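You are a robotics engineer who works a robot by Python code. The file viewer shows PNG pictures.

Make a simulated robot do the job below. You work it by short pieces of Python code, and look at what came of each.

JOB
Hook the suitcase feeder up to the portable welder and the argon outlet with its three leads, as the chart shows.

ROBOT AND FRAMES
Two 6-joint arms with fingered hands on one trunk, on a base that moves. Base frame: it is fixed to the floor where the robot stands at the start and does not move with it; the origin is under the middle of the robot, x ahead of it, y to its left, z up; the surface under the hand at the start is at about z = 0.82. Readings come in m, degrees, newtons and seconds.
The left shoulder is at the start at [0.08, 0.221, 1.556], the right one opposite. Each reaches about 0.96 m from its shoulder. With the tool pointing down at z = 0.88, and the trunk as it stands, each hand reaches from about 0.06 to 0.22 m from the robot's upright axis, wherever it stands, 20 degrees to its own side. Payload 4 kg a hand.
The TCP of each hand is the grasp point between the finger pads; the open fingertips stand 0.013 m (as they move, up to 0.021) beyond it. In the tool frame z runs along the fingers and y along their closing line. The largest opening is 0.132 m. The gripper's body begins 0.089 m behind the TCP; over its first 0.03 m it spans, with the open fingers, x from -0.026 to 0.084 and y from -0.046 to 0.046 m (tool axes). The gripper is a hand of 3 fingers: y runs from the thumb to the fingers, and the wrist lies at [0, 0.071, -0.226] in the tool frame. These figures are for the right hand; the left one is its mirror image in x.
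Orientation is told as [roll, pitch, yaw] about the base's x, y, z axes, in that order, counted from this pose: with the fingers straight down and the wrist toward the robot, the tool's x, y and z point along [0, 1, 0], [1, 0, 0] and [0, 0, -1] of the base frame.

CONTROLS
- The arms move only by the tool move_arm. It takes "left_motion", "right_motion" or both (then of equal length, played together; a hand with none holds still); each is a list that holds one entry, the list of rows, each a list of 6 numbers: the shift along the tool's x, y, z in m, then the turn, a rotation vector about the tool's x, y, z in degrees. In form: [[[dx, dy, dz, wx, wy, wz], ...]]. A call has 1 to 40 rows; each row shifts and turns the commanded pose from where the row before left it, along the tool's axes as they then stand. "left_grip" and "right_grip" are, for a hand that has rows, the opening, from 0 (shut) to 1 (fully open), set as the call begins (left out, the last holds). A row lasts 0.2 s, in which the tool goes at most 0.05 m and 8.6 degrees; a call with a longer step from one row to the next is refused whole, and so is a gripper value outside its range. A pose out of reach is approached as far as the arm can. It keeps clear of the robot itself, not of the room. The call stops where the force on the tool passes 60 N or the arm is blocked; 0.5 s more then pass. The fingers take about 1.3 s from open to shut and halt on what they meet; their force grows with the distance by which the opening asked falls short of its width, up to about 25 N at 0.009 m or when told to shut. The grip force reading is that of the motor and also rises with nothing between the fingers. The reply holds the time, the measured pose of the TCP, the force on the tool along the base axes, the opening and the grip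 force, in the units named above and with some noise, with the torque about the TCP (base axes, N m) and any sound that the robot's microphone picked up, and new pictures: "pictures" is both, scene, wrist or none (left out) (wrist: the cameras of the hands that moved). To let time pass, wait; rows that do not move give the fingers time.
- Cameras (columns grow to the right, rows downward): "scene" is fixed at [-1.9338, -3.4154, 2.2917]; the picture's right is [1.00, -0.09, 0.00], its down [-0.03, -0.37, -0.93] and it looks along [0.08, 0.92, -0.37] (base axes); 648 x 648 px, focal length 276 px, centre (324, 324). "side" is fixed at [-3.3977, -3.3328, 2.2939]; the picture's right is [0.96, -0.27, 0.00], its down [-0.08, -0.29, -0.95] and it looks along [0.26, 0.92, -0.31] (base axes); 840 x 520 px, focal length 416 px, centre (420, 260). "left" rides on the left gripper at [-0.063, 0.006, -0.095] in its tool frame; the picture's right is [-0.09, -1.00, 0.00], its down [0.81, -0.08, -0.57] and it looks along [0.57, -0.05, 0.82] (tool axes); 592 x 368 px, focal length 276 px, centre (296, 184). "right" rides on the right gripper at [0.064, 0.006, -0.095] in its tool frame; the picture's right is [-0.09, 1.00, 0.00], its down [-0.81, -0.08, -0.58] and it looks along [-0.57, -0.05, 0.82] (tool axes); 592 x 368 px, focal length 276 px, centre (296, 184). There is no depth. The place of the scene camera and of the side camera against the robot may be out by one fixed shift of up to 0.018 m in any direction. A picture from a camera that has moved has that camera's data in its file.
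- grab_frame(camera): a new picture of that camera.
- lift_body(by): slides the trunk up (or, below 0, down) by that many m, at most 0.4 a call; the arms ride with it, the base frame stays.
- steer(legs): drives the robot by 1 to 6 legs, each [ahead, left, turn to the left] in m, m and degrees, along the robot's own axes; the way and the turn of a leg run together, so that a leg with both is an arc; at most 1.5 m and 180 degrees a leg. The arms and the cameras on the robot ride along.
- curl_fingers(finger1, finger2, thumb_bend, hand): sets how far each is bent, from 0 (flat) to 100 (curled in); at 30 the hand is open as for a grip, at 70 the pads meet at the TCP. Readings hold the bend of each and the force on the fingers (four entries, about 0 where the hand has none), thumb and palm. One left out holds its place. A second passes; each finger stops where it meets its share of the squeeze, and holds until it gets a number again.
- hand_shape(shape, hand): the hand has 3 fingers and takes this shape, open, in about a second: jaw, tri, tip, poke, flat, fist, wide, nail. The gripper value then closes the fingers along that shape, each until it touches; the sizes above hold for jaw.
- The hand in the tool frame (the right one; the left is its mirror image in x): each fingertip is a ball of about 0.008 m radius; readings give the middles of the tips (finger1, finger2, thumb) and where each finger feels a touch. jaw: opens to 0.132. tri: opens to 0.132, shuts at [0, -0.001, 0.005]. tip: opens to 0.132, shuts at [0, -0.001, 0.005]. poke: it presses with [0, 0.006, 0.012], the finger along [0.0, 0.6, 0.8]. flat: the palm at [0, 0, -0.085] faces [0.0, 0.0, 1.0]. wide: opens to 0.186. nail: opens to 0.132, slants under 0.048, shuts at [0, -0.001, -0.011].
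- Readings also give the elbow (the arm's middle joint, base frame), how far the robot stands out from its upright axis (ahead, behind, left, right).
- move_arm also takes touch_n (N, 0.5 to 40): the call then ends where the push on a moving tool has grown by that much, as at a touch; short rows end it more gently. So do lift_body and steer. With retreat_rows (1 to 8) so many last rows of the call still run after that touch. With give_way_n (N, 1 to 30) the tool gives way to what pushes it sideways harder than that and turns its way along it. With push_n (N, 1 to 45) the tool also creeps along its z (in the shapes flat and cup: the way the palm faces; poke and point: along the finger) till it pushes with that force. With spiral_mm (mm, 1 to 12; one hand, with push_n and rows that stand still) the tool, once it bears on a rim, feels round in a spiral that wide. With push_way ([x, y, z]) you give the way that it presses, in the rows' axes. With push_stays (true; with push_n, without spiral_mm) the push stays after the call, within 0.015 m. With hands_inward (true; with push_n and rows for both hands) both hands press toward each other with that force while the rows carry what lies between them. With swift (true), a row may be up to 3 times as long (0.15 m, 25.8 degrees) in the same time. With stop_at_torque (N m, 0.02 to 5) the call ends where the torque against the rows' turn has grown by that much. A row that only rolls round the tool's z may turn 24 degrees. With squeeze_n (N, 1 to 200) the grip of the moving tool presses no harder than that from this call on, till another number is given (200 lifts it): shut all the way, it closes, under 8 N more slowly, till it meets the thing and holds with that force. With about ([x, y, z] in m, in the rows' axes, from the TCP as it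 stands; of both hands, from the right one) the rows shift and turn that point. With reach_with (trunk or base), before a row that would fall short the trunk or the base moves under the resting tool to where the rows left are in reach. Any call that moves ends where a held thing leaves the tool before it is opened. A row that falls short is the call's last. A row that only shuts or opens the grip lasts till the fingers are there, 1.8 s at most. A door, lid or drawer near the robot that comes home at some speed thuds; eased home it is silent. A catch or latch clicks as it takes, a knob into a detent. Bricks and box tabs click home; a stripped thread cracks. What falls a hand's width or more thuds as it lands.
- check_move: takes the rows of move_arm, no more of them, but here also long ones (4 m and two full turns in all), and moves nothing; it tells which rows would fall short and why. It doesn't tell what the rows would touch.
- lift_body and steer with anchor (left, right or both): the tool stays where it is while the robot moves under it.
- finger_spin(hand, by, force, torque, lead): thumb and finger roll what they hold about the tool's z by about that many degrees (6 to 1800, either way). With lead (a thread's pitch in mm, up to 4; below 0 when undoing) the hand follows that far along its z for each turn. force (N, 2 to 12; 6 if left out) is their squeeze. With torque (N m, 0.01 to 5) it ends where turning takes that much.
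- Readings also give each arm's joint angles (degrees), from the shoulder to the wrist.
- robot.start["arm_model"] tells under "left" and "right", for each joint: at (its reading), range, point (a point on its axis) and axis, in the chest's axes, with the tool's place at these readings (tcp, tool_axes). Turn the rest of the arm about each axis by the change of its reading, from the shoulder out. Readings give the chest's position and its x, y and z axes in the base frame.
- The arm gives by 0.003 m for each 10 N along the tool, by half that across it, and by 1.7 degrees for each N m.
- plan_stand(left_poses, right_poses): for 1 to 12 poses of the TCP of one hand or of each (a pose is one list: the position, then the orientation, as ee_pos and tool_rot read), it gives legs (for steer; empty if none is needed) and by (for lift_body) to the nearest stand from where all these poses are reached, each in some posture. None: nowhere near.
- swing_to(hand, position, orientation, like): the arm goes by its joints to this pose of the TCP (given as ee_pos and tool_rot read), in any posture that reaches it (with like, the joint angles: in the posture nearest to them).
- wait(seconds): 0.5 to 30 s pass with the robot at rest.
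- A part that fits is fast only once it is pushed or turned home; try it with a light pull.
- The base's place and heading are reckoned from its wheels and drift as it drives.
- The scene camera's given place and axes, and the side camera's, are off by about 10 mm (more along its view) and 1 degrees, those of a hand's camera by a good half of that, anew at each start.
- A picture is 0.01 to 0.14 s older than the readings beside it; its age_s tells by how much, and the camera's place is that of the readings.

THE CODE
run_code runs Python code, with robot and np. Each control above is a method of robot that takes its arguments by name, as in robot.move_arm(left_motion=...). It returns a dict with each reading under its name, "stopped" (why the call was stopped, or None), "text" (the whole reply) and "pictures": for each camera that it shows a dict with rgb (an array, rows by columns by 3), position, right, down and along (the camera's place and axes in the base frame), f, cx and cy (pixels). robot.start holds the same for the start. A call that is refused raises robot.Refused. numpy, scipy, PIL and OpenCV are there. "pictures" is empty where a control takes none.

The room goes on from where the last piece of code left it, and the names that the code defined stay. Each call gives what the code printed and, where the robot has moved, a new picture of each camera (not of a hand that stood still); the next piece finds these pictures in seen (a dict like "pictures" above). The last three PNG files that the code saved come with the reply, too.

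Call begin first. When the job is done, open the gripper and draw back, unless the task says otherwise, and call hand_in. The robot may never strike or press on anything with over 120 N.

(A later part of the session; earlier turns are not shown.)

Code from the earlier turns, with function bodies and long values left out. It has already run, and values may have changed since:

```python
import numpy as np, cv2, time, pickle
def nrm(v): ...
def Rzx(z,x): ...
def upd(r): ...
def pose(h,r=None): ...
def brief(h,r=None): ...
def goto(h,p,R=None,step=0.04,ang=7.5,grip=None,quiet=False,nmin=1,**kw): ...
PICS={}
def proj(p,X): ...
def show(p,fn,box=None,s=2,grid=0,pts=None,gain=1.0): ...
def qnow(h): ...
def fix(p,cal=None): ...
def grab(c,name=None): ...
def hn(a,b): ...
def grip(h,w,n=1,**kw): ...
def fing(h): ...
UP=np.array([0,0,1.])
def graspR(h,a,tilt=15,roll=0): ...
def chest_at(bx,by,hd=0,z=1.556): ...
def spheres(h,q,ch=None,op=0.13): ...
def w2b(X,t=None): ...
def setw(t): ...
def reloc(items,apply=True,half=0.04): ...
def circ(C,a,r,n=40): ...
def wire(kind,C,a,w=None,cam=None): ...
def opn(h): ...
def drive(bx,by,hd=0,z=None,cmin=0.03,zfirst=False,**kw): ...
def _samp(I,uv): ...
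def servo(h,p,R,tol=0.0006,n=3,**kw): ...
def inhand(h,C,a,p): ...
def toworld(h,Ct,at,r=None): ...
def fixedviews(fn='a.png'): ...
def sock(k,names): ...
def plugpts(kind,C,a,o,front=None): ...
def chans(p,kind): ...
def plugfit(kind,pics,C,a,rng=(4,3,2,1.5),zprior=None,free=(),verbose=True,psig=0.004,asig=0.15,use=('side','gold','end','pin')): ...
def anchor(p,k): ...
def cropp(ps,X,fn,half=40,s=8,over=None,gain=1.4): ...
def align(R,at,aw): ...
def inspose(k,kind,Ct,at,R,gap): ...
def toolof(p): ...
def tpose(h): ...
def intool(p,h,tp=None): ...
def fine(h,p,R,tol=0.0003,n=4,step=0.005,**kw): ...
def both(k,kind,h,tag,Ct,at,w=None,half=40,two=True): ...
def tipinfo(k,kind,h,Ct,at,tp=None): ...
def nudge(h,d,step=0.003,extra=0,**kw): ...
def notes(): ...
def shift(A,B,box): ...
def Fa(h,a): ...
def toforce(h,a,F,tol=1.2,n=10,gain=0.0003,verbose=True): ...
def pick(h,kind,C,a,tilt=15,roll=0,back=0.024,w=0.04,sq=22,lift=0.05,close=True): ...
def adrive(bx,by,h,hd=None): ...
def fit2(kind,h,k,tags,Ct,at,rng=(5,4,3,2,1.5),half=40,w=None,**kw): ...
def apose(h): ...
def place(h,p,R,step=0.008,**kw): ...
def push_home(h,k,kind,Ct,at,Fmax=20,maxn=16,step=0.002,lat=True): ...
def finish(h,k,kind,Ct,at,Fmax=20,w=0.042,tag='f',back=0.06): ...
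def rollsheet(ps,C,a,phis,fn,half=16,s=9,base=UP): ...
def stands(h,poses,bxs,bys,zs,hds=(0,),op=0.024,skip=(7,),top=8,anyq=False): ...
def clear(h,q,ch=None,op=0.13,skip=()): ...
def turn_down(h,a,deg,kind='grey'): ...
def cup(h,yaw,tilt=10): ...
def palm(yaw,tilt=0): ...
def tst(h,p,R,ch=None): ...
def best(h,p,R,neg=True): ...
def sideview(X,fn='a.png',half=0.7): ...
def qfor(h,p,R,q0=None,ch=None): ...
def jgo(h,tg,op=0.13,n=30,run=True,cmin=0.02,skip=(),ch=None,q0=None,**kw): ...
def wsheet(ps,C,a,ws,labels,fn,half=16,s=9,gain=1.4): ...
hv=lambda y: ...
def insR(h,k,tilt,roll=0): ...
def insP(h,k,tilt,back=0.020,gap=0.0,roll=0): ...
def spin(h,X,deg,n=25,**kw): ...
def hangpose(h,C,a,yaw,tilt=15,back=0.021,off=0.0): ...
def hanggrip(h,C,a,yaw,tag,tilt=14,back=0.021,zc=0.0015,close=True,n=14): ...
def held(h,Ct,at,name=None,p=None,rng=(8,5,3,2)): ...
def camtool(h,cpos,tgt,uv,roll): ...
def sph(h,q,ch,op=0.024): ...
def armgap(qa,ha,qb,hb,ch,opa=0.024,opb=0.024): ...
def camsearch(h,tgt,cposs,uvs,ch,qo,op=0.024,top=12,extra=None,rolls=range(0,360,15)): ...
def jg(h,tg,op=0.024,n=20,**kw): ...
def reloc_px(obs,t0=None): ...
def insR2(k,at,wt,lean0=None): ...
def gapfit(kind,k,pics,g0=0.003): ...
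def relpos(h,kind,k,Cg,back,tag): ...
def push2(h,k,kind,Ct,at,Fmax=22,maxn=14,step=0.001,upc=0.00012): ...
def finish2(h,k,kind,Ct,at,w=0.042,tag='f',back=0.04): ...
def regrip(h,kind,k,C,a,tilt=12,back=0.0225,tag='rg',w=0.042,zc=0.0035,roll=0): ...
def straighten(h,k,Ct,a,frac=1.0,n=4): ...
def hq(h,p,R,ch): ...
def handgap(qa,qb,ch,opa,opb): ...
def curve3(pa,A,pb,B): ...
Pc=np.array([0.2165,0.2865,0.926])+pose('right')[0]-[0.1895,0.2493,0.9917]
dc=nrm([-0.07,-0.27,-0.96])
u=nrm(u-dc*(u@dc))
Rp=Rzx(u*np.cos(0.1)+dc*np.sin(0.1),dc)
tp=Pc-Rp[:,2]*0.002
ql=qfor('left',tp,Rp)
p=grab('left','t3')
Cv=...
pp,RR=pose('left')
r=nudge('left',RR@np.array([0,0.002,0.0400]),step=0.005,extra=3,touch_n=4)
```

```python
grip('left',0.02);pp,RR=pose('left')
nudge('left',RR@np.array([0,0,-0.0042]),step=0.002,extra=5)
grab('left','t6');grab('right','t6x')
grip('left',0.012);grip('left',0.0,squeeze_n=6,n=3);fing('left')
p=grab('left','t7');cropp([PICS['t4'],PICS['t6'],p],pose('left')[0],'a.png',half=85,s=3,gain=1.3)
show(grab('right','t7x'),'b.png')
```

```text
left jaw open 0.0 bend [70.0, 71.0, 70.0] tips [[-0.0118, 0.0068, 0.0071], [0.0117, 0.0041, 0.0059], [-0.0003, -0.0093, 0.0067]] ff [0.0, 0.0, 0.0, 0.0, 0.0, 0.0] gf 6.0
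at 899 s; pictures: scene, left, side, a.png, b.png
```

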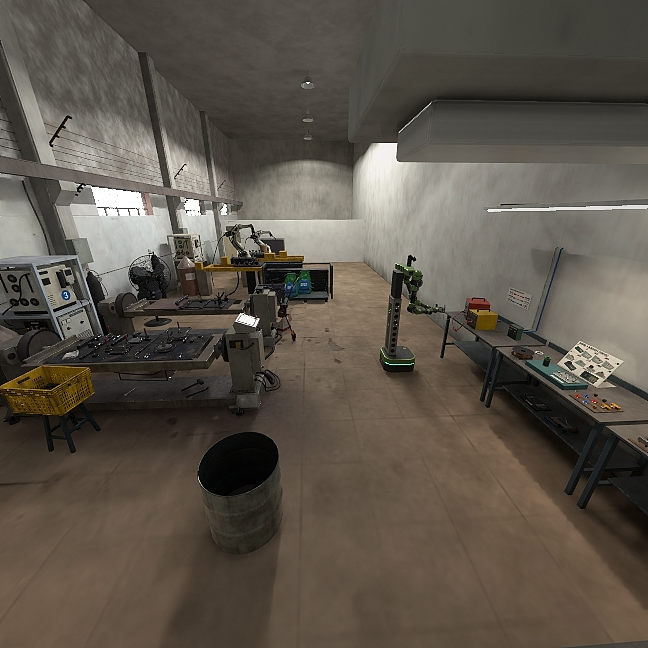

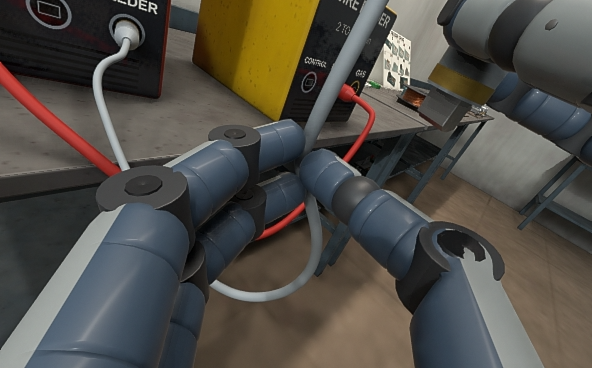

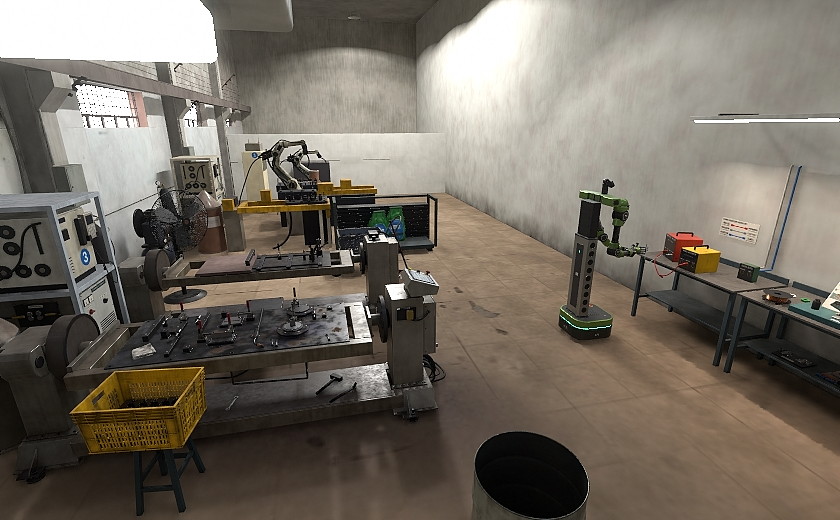

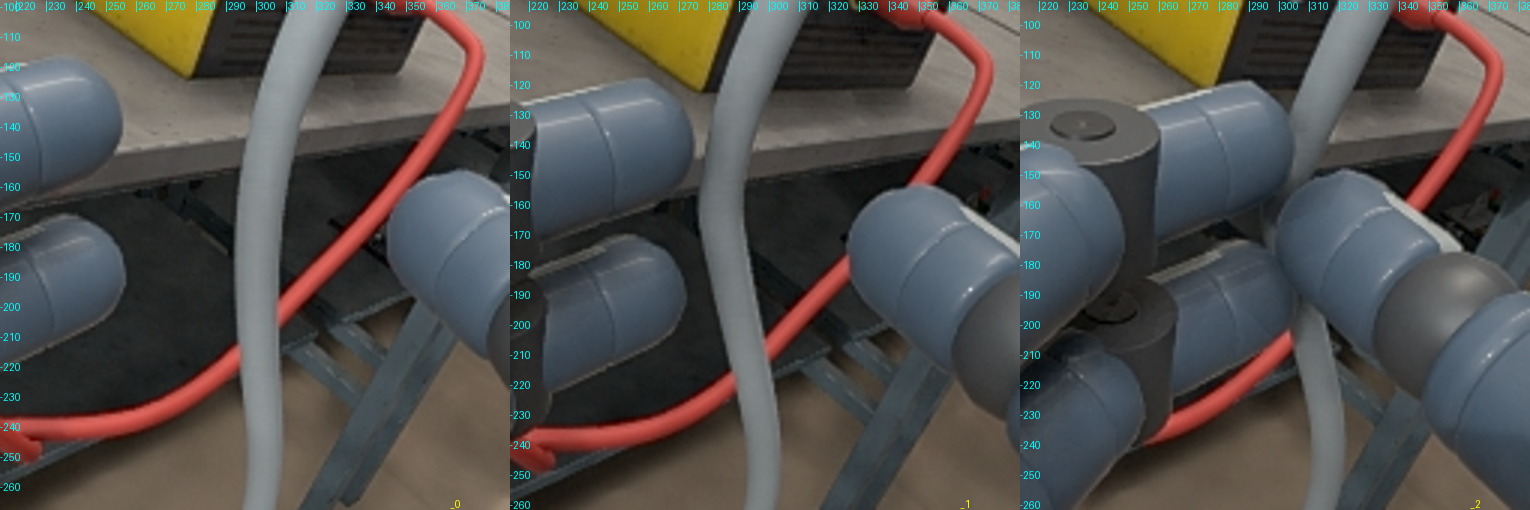

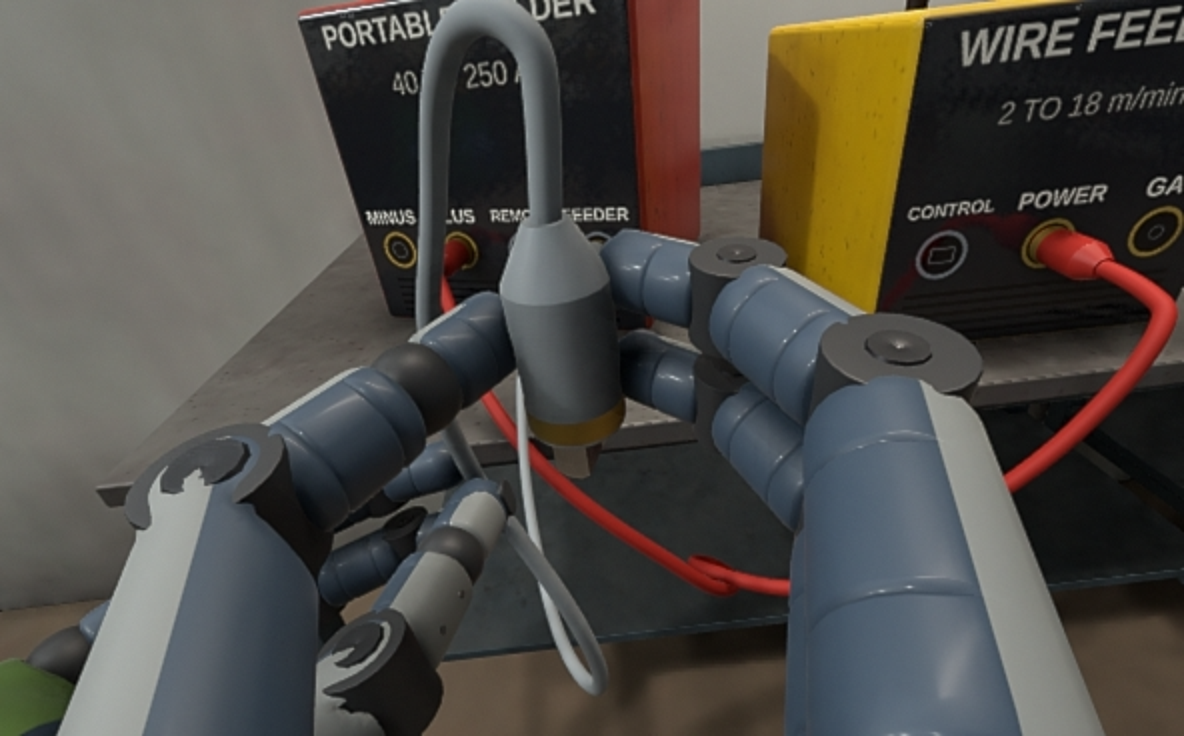

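```python
grip('left',0.03);nudge('right',[0,0,0.015],step=0.004);pp,RR=pose('left')
r=nudge('left',RR@np.array([0,0,0.022]),step=0.004,extra=3,touch_n=4);print(r['stopped'],handgap(qnow('right'),qnow('left'),None,0.024,0.03))
grip('left',0.0,squeeze_n=8,n=3);fing('left')
p=grab('left','t8');show(p,'a.png');show(grab('right','t8x'),'b.png')
```

```text
None (np.float64(0.015), 25, 19)
left jaw open 0.0 bend [72.0, 72.0, 70.0] tips [[-0.0116, 0.0042, 0.0044], [0.0123, 0.0045, 0.0048], [-0.0002, -0.0036, 0.0036]] ff [0.0, 0.0, 0.0, 0.1, 0.0, 0.0] gf 8.6
at 906 s; pictures: scene, right, left, side, a.png, b.png
```

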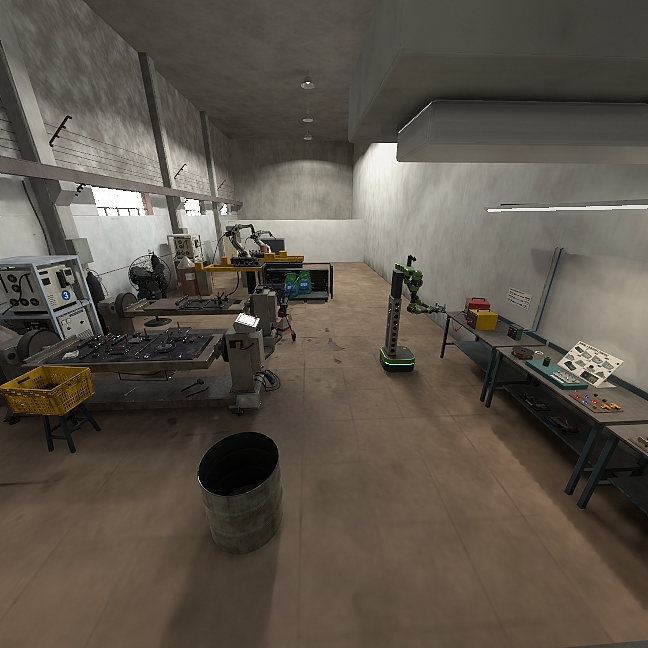

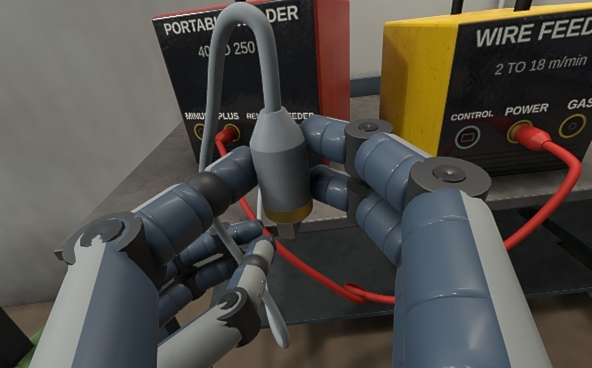

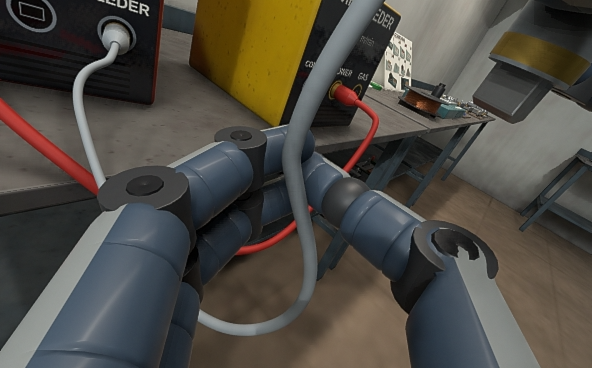

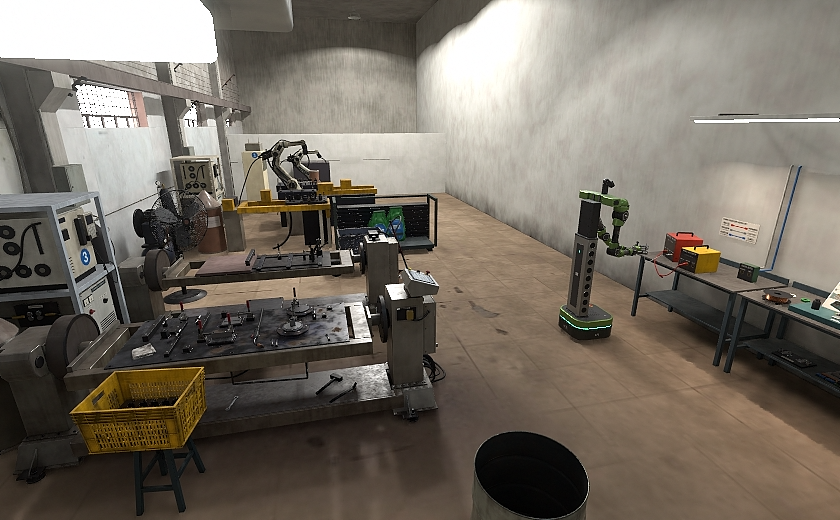

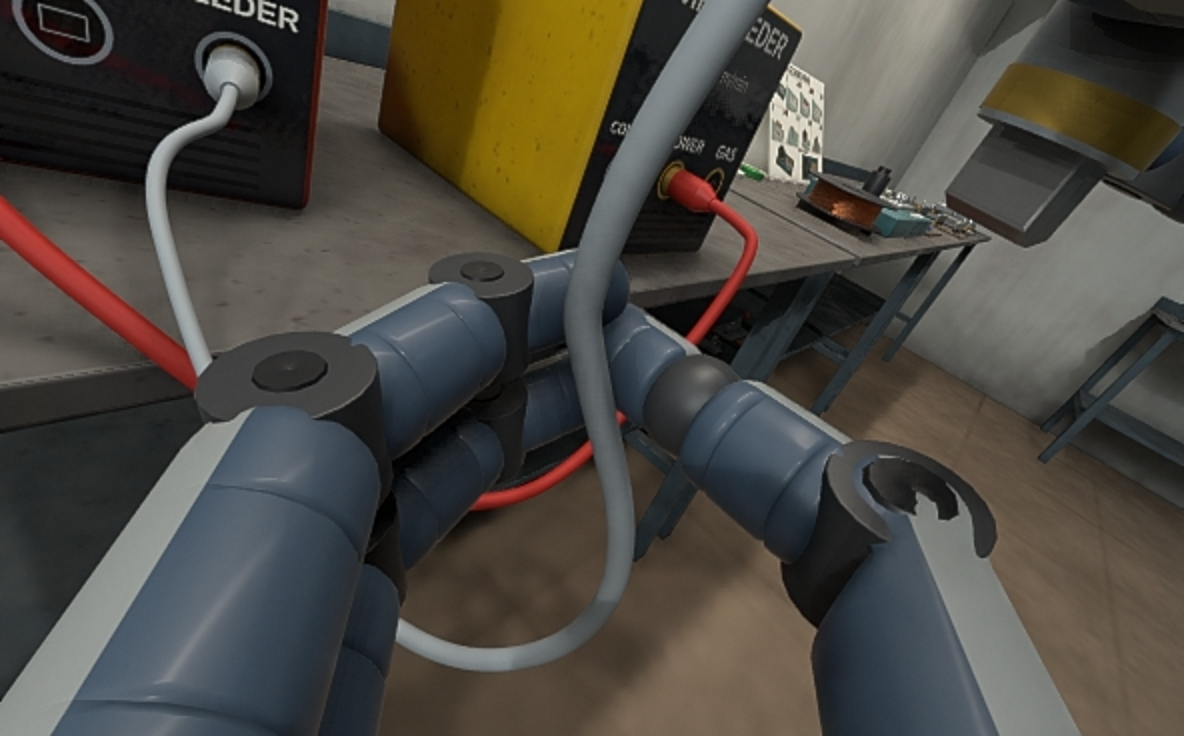

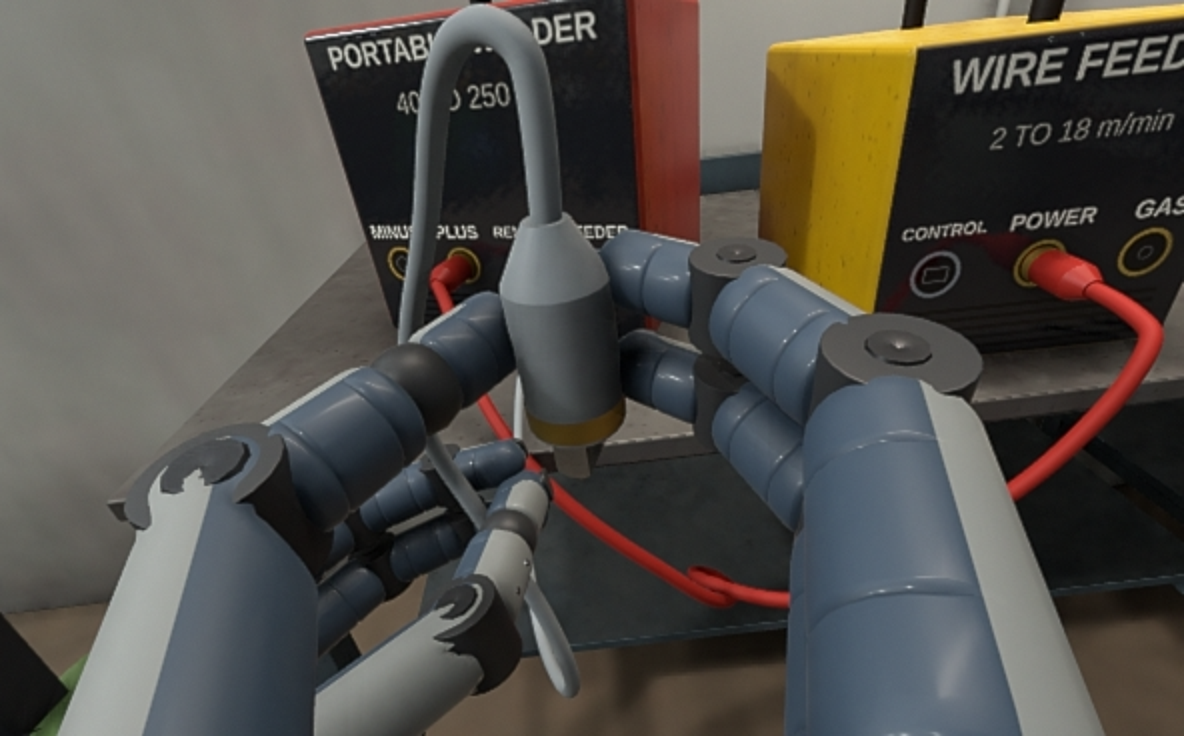

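```python
pp,RR=pose('left')
jg('left',[([0.265,0.295,0.935],RR)],0.0,n=10,cmin=0.005)
jg('right',[([0.165,0.21,0.97],cup('right',3,-5))],n=10,cmin=0.005)
jg('left',[([0.275,0.31,1.0],palm(-35,-5))],0.0,n=24,cmin=0.01)
p=grab('left','t9');show(p,'a.png');show(grab('right','t9x'),'b.png')
```

```text
left end q [ -3  33   0  24 103 -90 -25] margin 22 clear (0.006, 'other knuckle', 'cam') step 0.008 ang 0.0
left t 910.6 pos [0.2639, 0.2937, 0.9358] rot [-93.1, 13.8, 43.0] F [0.2, -0.4, 0.8] T [0.03, -0.02, -0.03] open 0.0 gf 8.2 q [-3.4, 30.5, 0.0, 28.4, 103.3, -89.7, -23.3] stopped None
right end q [ -8 -13   0  93 110 -38 -25] margin 50 clear (0.029, 'other cam', 'knuckle') step 0.011 ang 1.1
right t 913.1 pos [0.1665, 0.2103, 0.9697] rot [95.2, 0.0, -87.1] F [0.0, 0.0, -0.5] T [0.0, -0.03, -0.03] open 0.0198 gf 21.6 q [-7.7, -13.1, 0.0, 93.0, 110.4, -37.6, -25.7] stopped None
left end q [-12   8   0  88  27 -46 -33] margin 25 clear (0.01, 'other knuckle', 'cam') step 0.014 ang 8.5
left end q [-12   8   0  88  27 -46 -33] margin 25 clear (0.01, 'other knuckle', 'cam') step 0.011 ang 6.6
left t 919.9 pos [0.275, 0.3098, 1.0001] rot [-179.9, -85.1, 144.7] F [-0.3, 0.7, 0.5] T [0.0, 0.02, -0.04] open 0.0 gf 7.7 q [-12.0, 7.9, 0.0, 88.0, 26.8, -46.4, -33.3] stopped None
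at 920 s; pictures: scene, right, left, side, a.png, b.png
```

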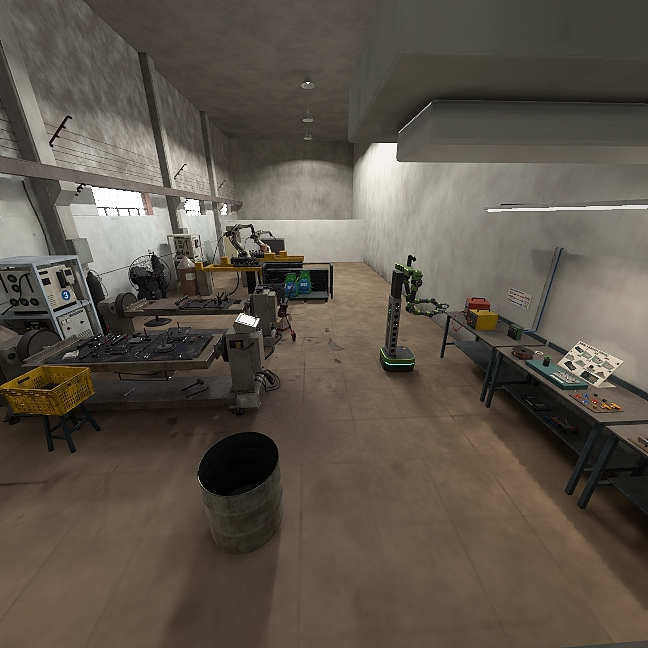

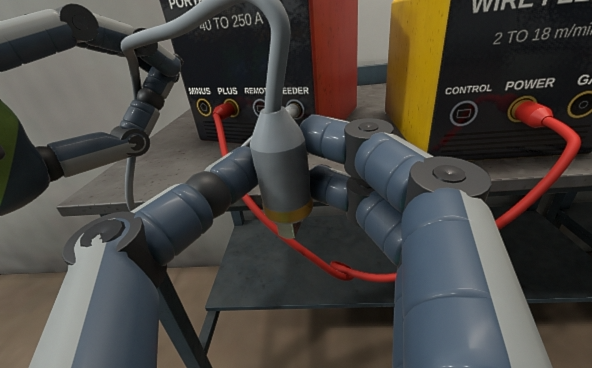

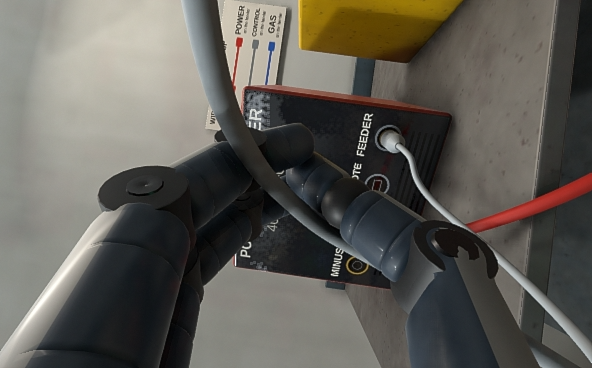

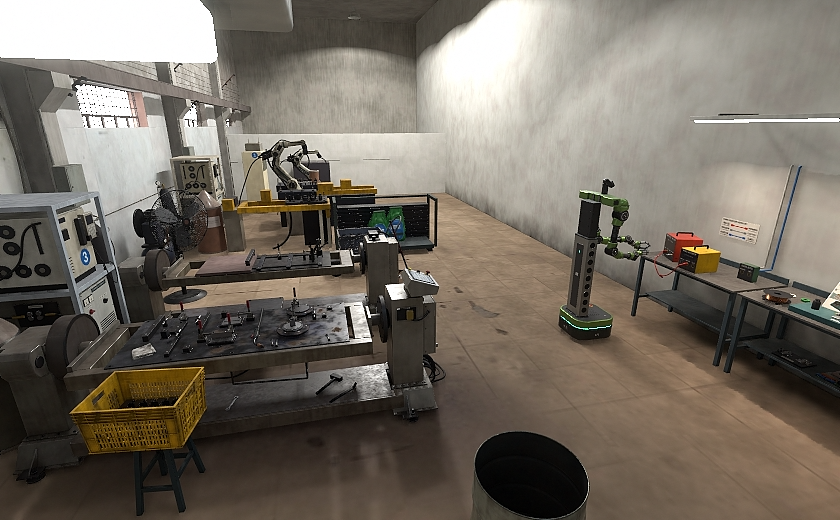

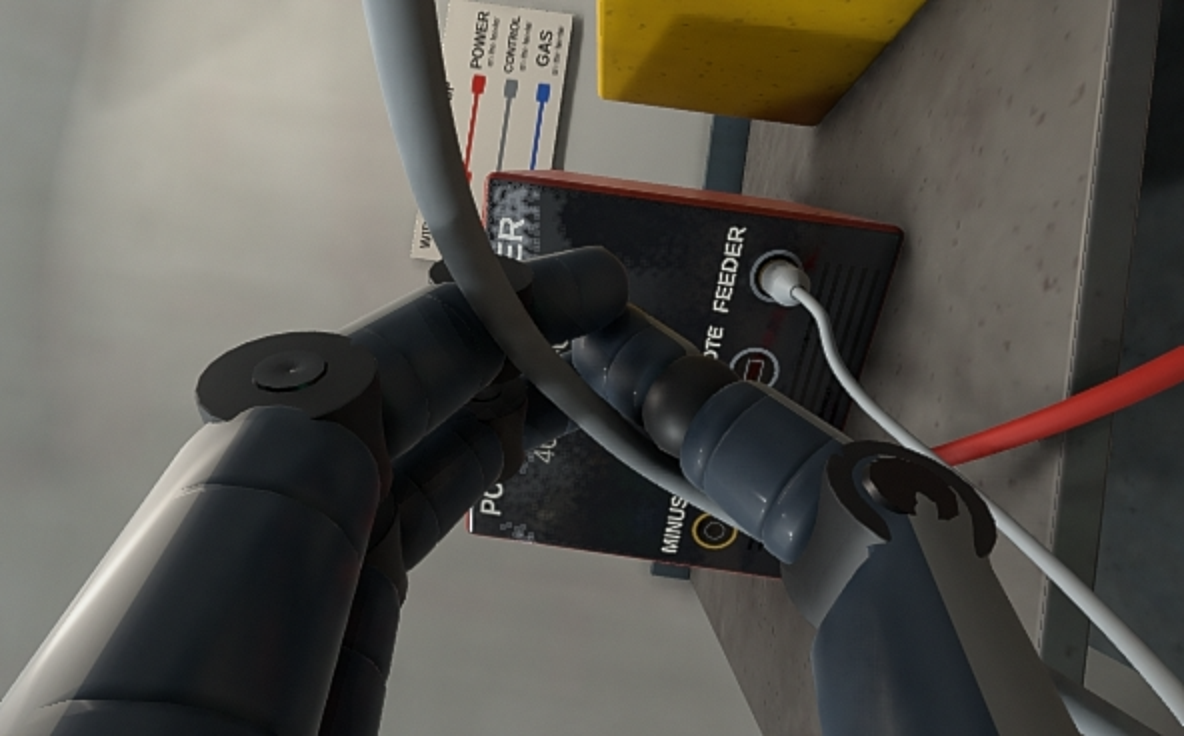

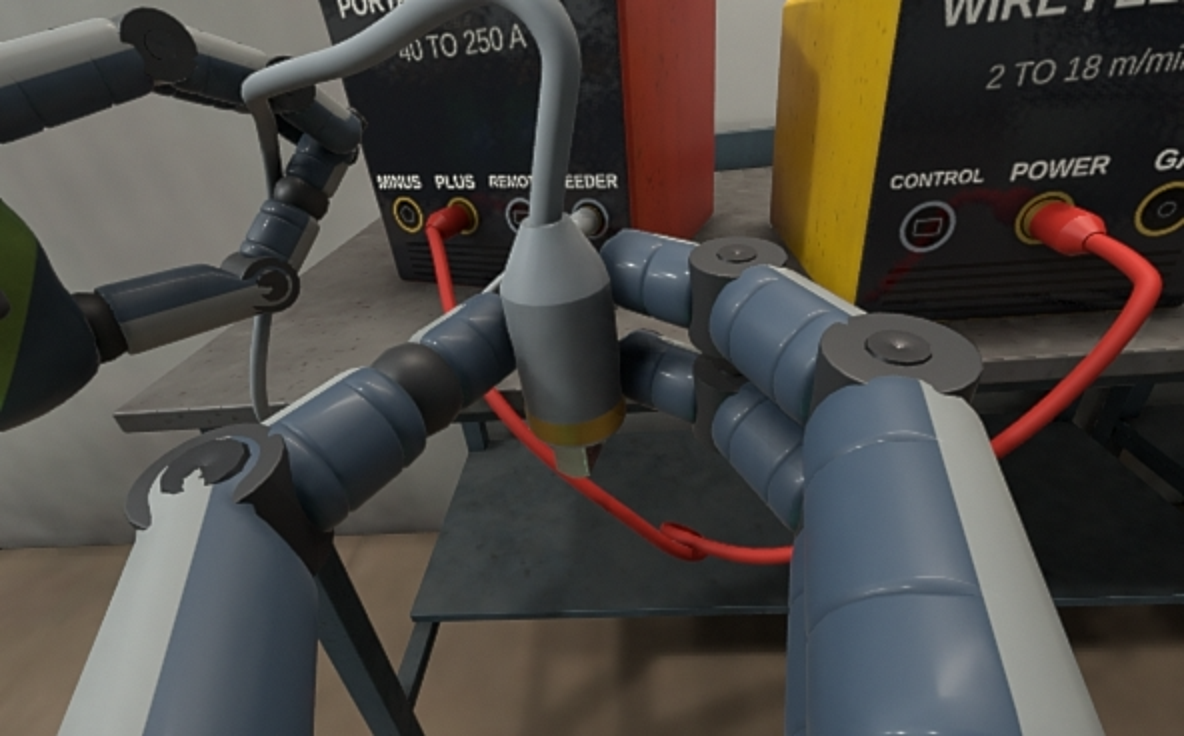

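```python
r=upd(robot.lift_body(by=-0.08));print(r['stopped'])
jg('left',[([0.27,0.30,1.0],palm(-32,8))],0.0,n=12,cmin=0.01)
jg('right',[([0.185,0.235,0.845],cup('right',3,-5))],n=12,cmin=0.01)
jg('left',[([0.23,0.245,1.08],palm(-30,10))],0.0,n=16,cmin=0.01)
brief('right');fing('right')
p=grab('left','t10');show(p,'a.png');show(grab('right','t10x'),'b.png');sideview([0.3,0.2,0.95],'c.png',0.35)
```

```text
None
left end q [-15  13   0 103  12 -76 -16] margin 39 clear (0.017, 'other knuckle', 'cam') step 0.012 ang 2.2
left t 924.5 pos [0.2686, 0.3003, 0.9991] rot [-1.4, -82.1, -30.5] F [0.1, -1.1, -0.5] T [0.04, -0.03, 0.08] open 0.0 gf 7.8 q [-15.8, 12.3, 0.0, 104.1, 11.4, -75.7, -15.0] stopped None
right end q [-12  -7   0  79 122 -37 -39] margin 42 clear (0.065, 'other cam', 'cam') step 0.009 ang 0.1
right t 927.4 pos [0.1868, 0.2359, 0.8444] rot [95.2, 0.1, -86.6] F [-0.2, -0.1, -0.9] T [0.03, 0.0, -0.02] open 0.0197 gf 21.7 q [-11.6, -7.1, 0.0, 79.8, 121.6, -37.8, -38.7] stopped None
left end q [-25  17   0 114   3 -91  -4] margin 24 clear (0.068, 'other cam', 'cam') step 0.012 ang 0.3
left t 931.1 pos [0.2315, 0.2433, 1.0783] rot [0.5, -80.3, -30.2] F [-0.5, -0.6, -9.8] T [-0.16, -0.42, 0.0] open 0.0 gf 8.1 q [-25.6, 16.3, 0.0, 114.5, 2.8, -90.4, -3.4] stopped None
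right t 931.1 pos [0.187, 0.2364, 0.85] rot [95.2, 0.0, -87.0] F [-0.4, 0.2, 7.3] T [-0.02, 0.05, -0.03] open 0.0197 gf 22.2 q [-11.9, -7.2, 0.0, 80.5, 121.6, -36.9, -38.5] stopped None
right jaw open 0.0197 bend [66.0, 66.0, 64.0] tips [[0.0123, 0.0145, 0.0038], [-0.0123, 0.0164, 0.0041], [0.0004, -0.0155, 0.0026]] ff [8.9, 8.4, 0.0, 0.0, 18.2, 0.0] gf 22.2
    right_touch [[0.0107, 0.0098, 0.0028], [-0.0124, 0.0107, 0.0007], [0.0014, -0.0109, 0.0021]]
at 933 s; pictures: scene, right, left, side, a.png, b.png, c.png
```

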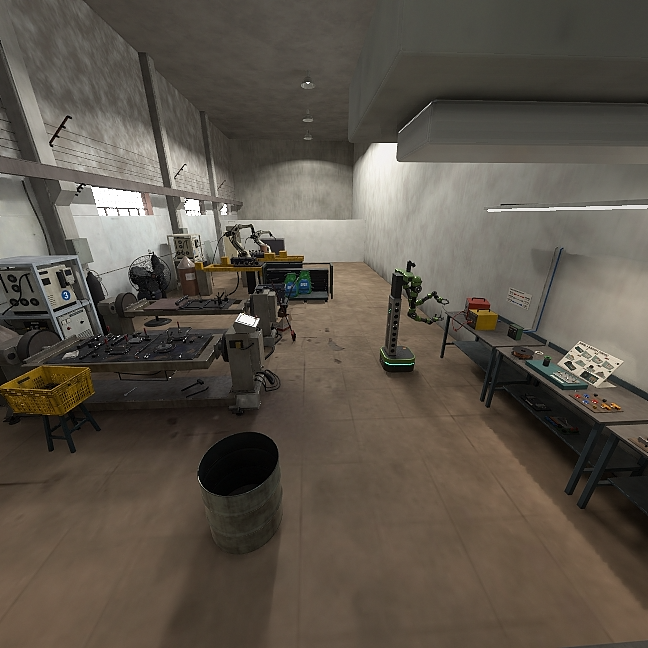

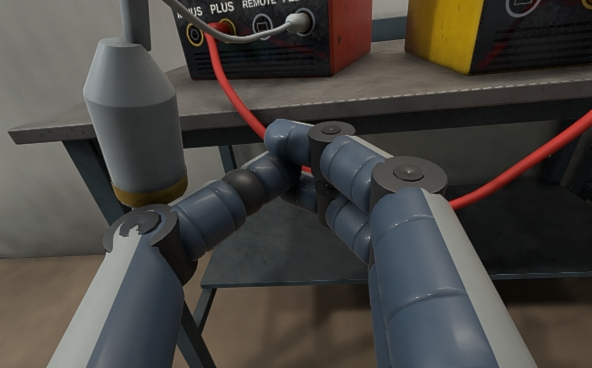

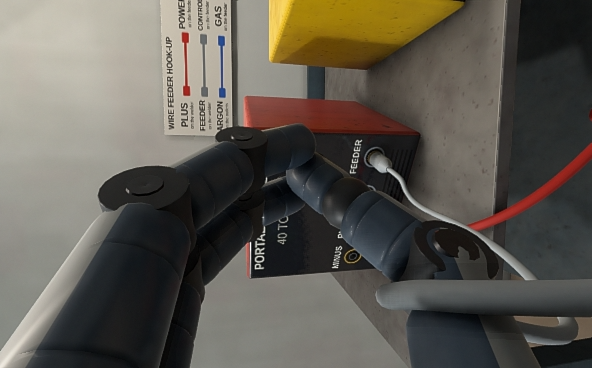

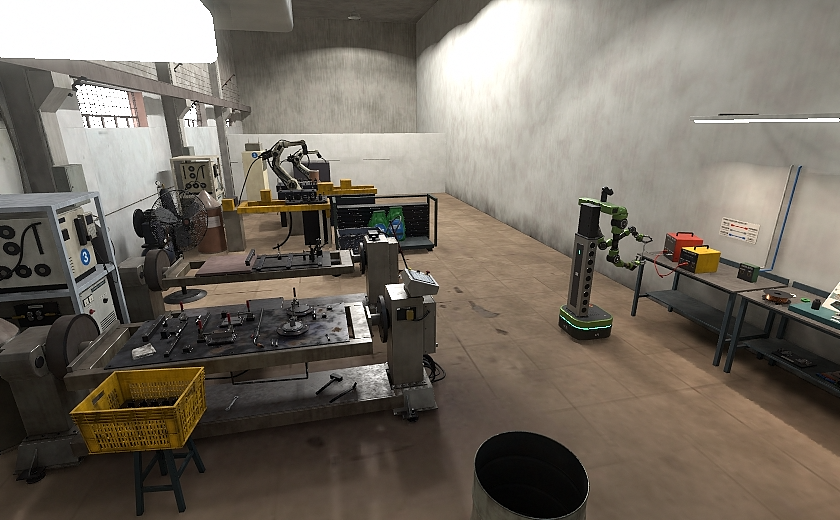

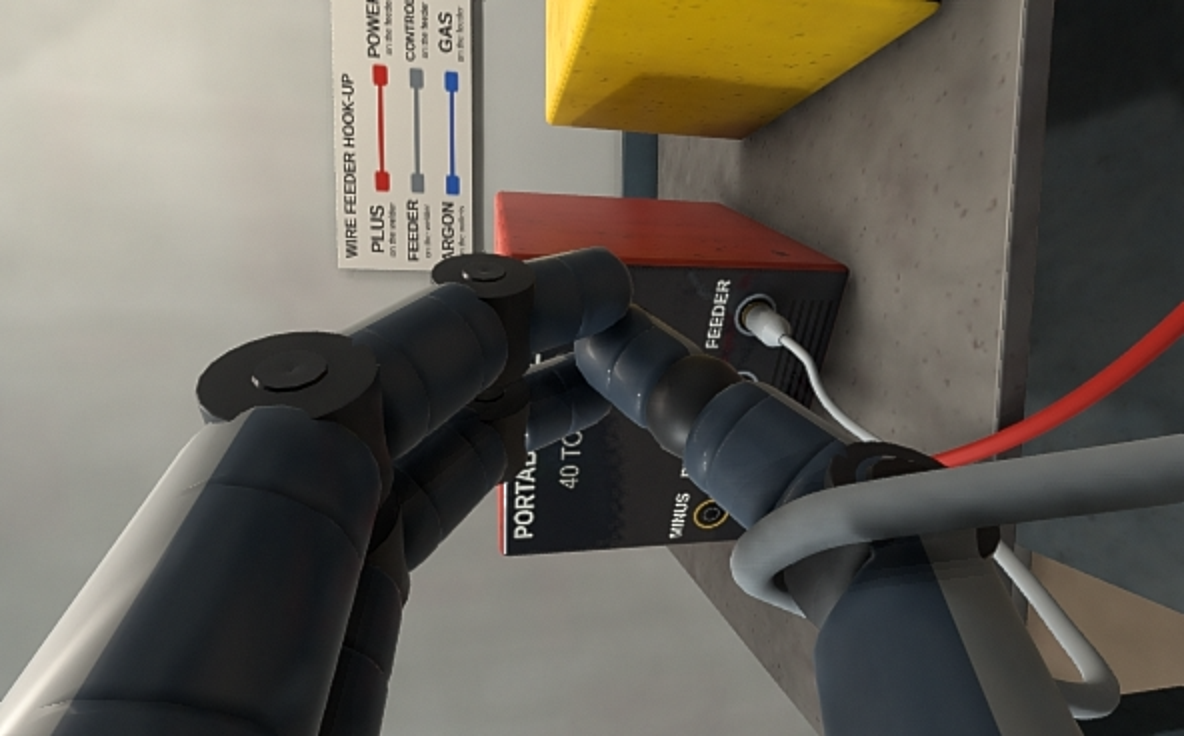

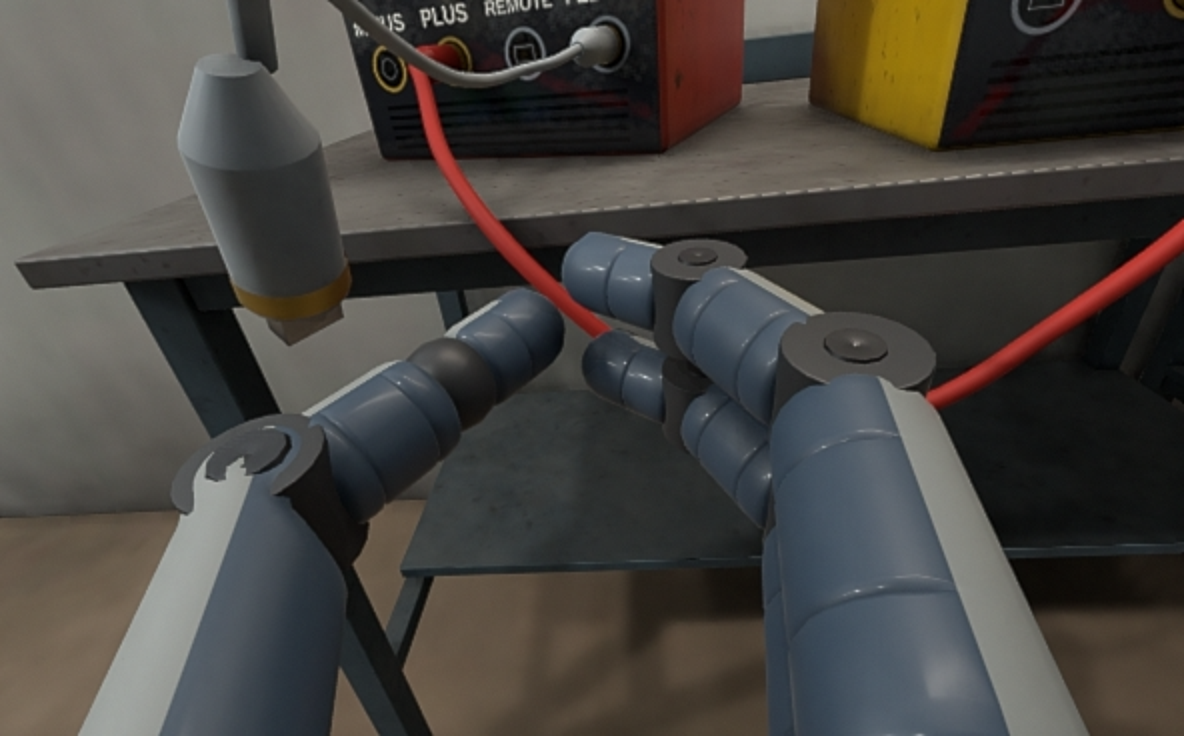

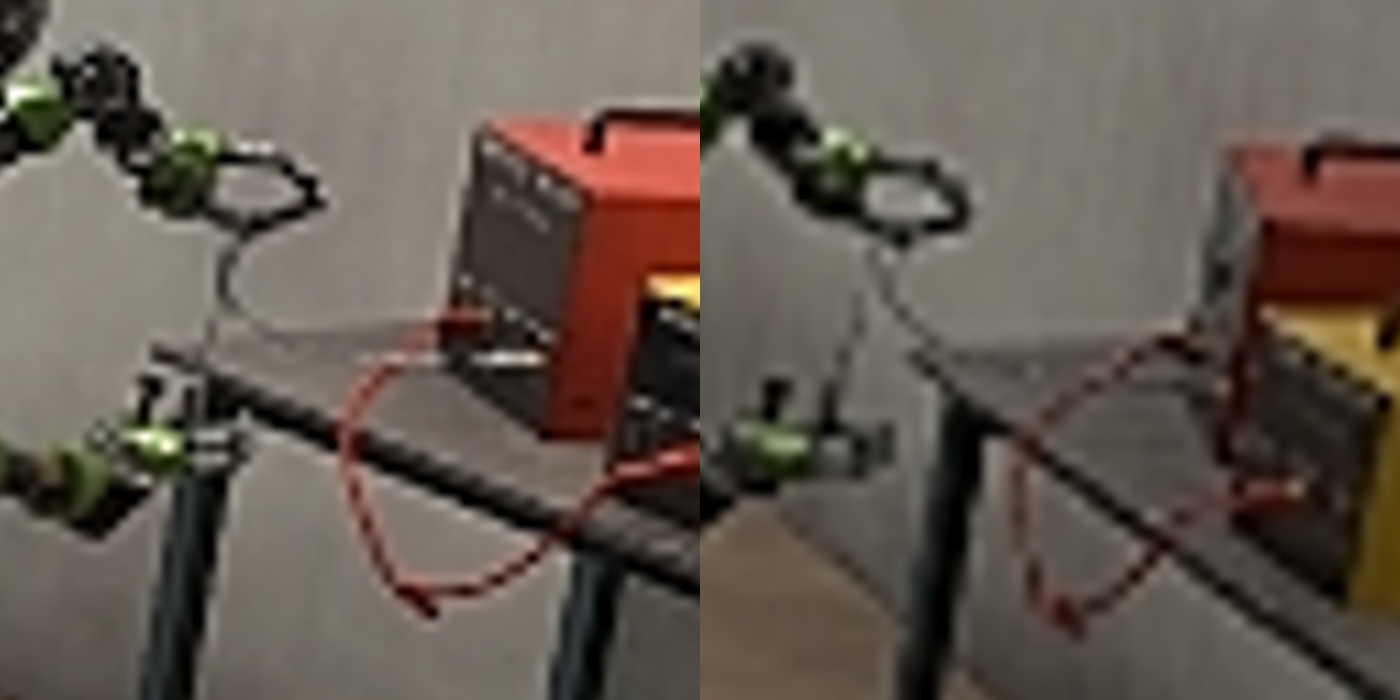

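```python
notes();upd(robot.wait(seconds=3));notes()
p=grab('right','t11');show(p,'a.png');brief('left');brief('right');fing('right');fing('left')
```

```text
left t 937.7 pos [0.2316, 0.243, 1.0785] rot [-0.2, -79.7, -29.7] F [0.0, 0.4, -1.1] T [-0.01, -0.03, 0.0] open 0.0 gf 7.8 q [-25.6, 16.8, 0.0, 114.5, 2.9, -91.6, -3.4] stopped None
right t 937.7 pos [0.1856, 0.2349, 0.8467] rot [94.8, 0.1, -87.1] F [0.2, 0.0, -0.6] T [0.0, -0.02, 0.01] open 0.0002 gf 21.6 q [-11.9, -7.2, 0.0, 80.1, 121.8, -37.0, -38.7] stopped None
right jaw open 0.0002 bend [73.0, 72.0, 74.0] tips [[0.0119, 0.0023, 0.0034], [-0.0117, 0.0029, 0.0028], [0.0, -0.0009, 0.0007]] ff [0.0, 0.0, 0.0, 0.0, 0.1, 0.0] gf 21.6
left jaw open 0.0 bend [72.0, 72.0, 70.0] tips [[-0.0121, 0.0031, 0.0037], [0.012, 0.0027, 0.0048], [0.0, -0.0035, 0.003]] ff [0.1, 0.0, 0.1, 0.0, 0.0, 0.0] gf 7.8
at 938 s; pictures: scene, side, a.png
```

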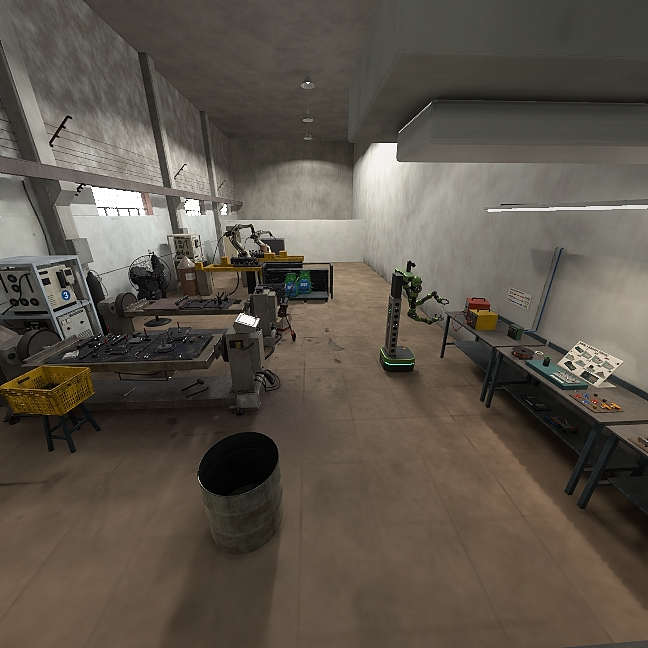

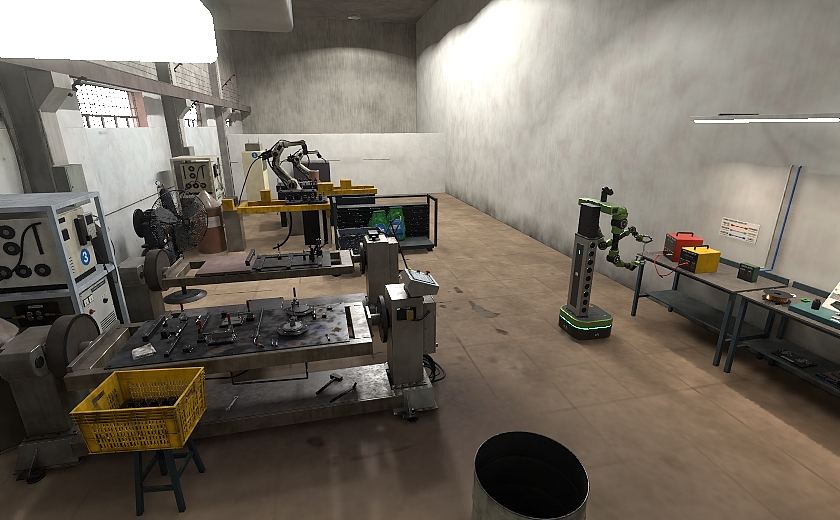

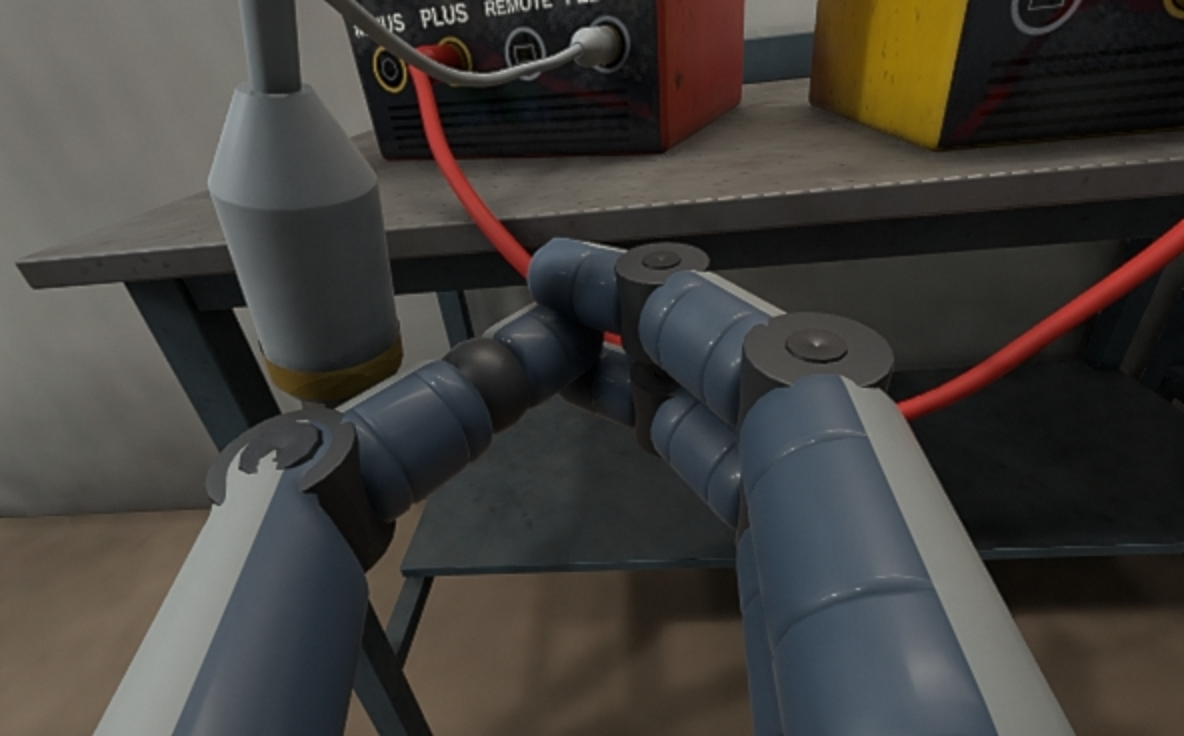

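```python
pp,RR=pose('right')
nudge('right',[0,-0.008,-0.03],step=0.004,extra=2);grip('right',0.05);upd(robot.wait(seconds=2))
p=grab('right','t12')
d=nrm(p['along']+p['right']*(167-296)/276+p['down']*(178-184)/276)
p0=PICS['t11'];d0=p0['along']+p0['right']*(167-296)/276+p0['down']*(178-184)/276;C2=p0['position']+d0*(2*0.0108*276/70);print(C2)
jg('right',[hangpose('right',C2+[0,0,-0.035],-UP,15,tilt=5,off=0.035)],0.05,n=14,cmin=0.01)
upd(robot.wait(seconds=2))
p=grab('right','t13');C2,a2=plugfit('grey',[p],C2,-UP,rng=(16,12,8,5,3,2))
cropp([p],C2,'b.png',half=60,s=6,over=wire('grey',C2,a2),gain=1.3)
ys=[-90,-60,-30,0,30,60]
wsheet([p],C2,a2,[None]+[hv(y) for y in ys],['-']+ys,'a.png',half=22,s=5)
```

```text
[0.1556 0.266  0.8603]
right end q [ -9 -16   0  96  95 -46  -8] margin 42 clear (0.079, 'column', 'upper') step 0.009 ang 2.2
right t 947.7 pos [0.1171, 0.2547, 0.8488] rot [85.2, 0.0, -74.7] F [-0.7, -0.5, -0.8] T [0.02, -0.01, 0.01] open 0.0493 gf 0.1 q [-8.6, -16.8, 0.0, 95.8, 95.5, -46.5, -8.7] stopped None
grey C [0.1183 0.245  0.8719] a [-0.331  -0.5018 -0.7991] n [18] med px 0.17 sd mm [2.15 0.58 0.62] deg [2.  2.1] {}
at 950 s; pictures: scene, right, side, b.png, a.png
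```

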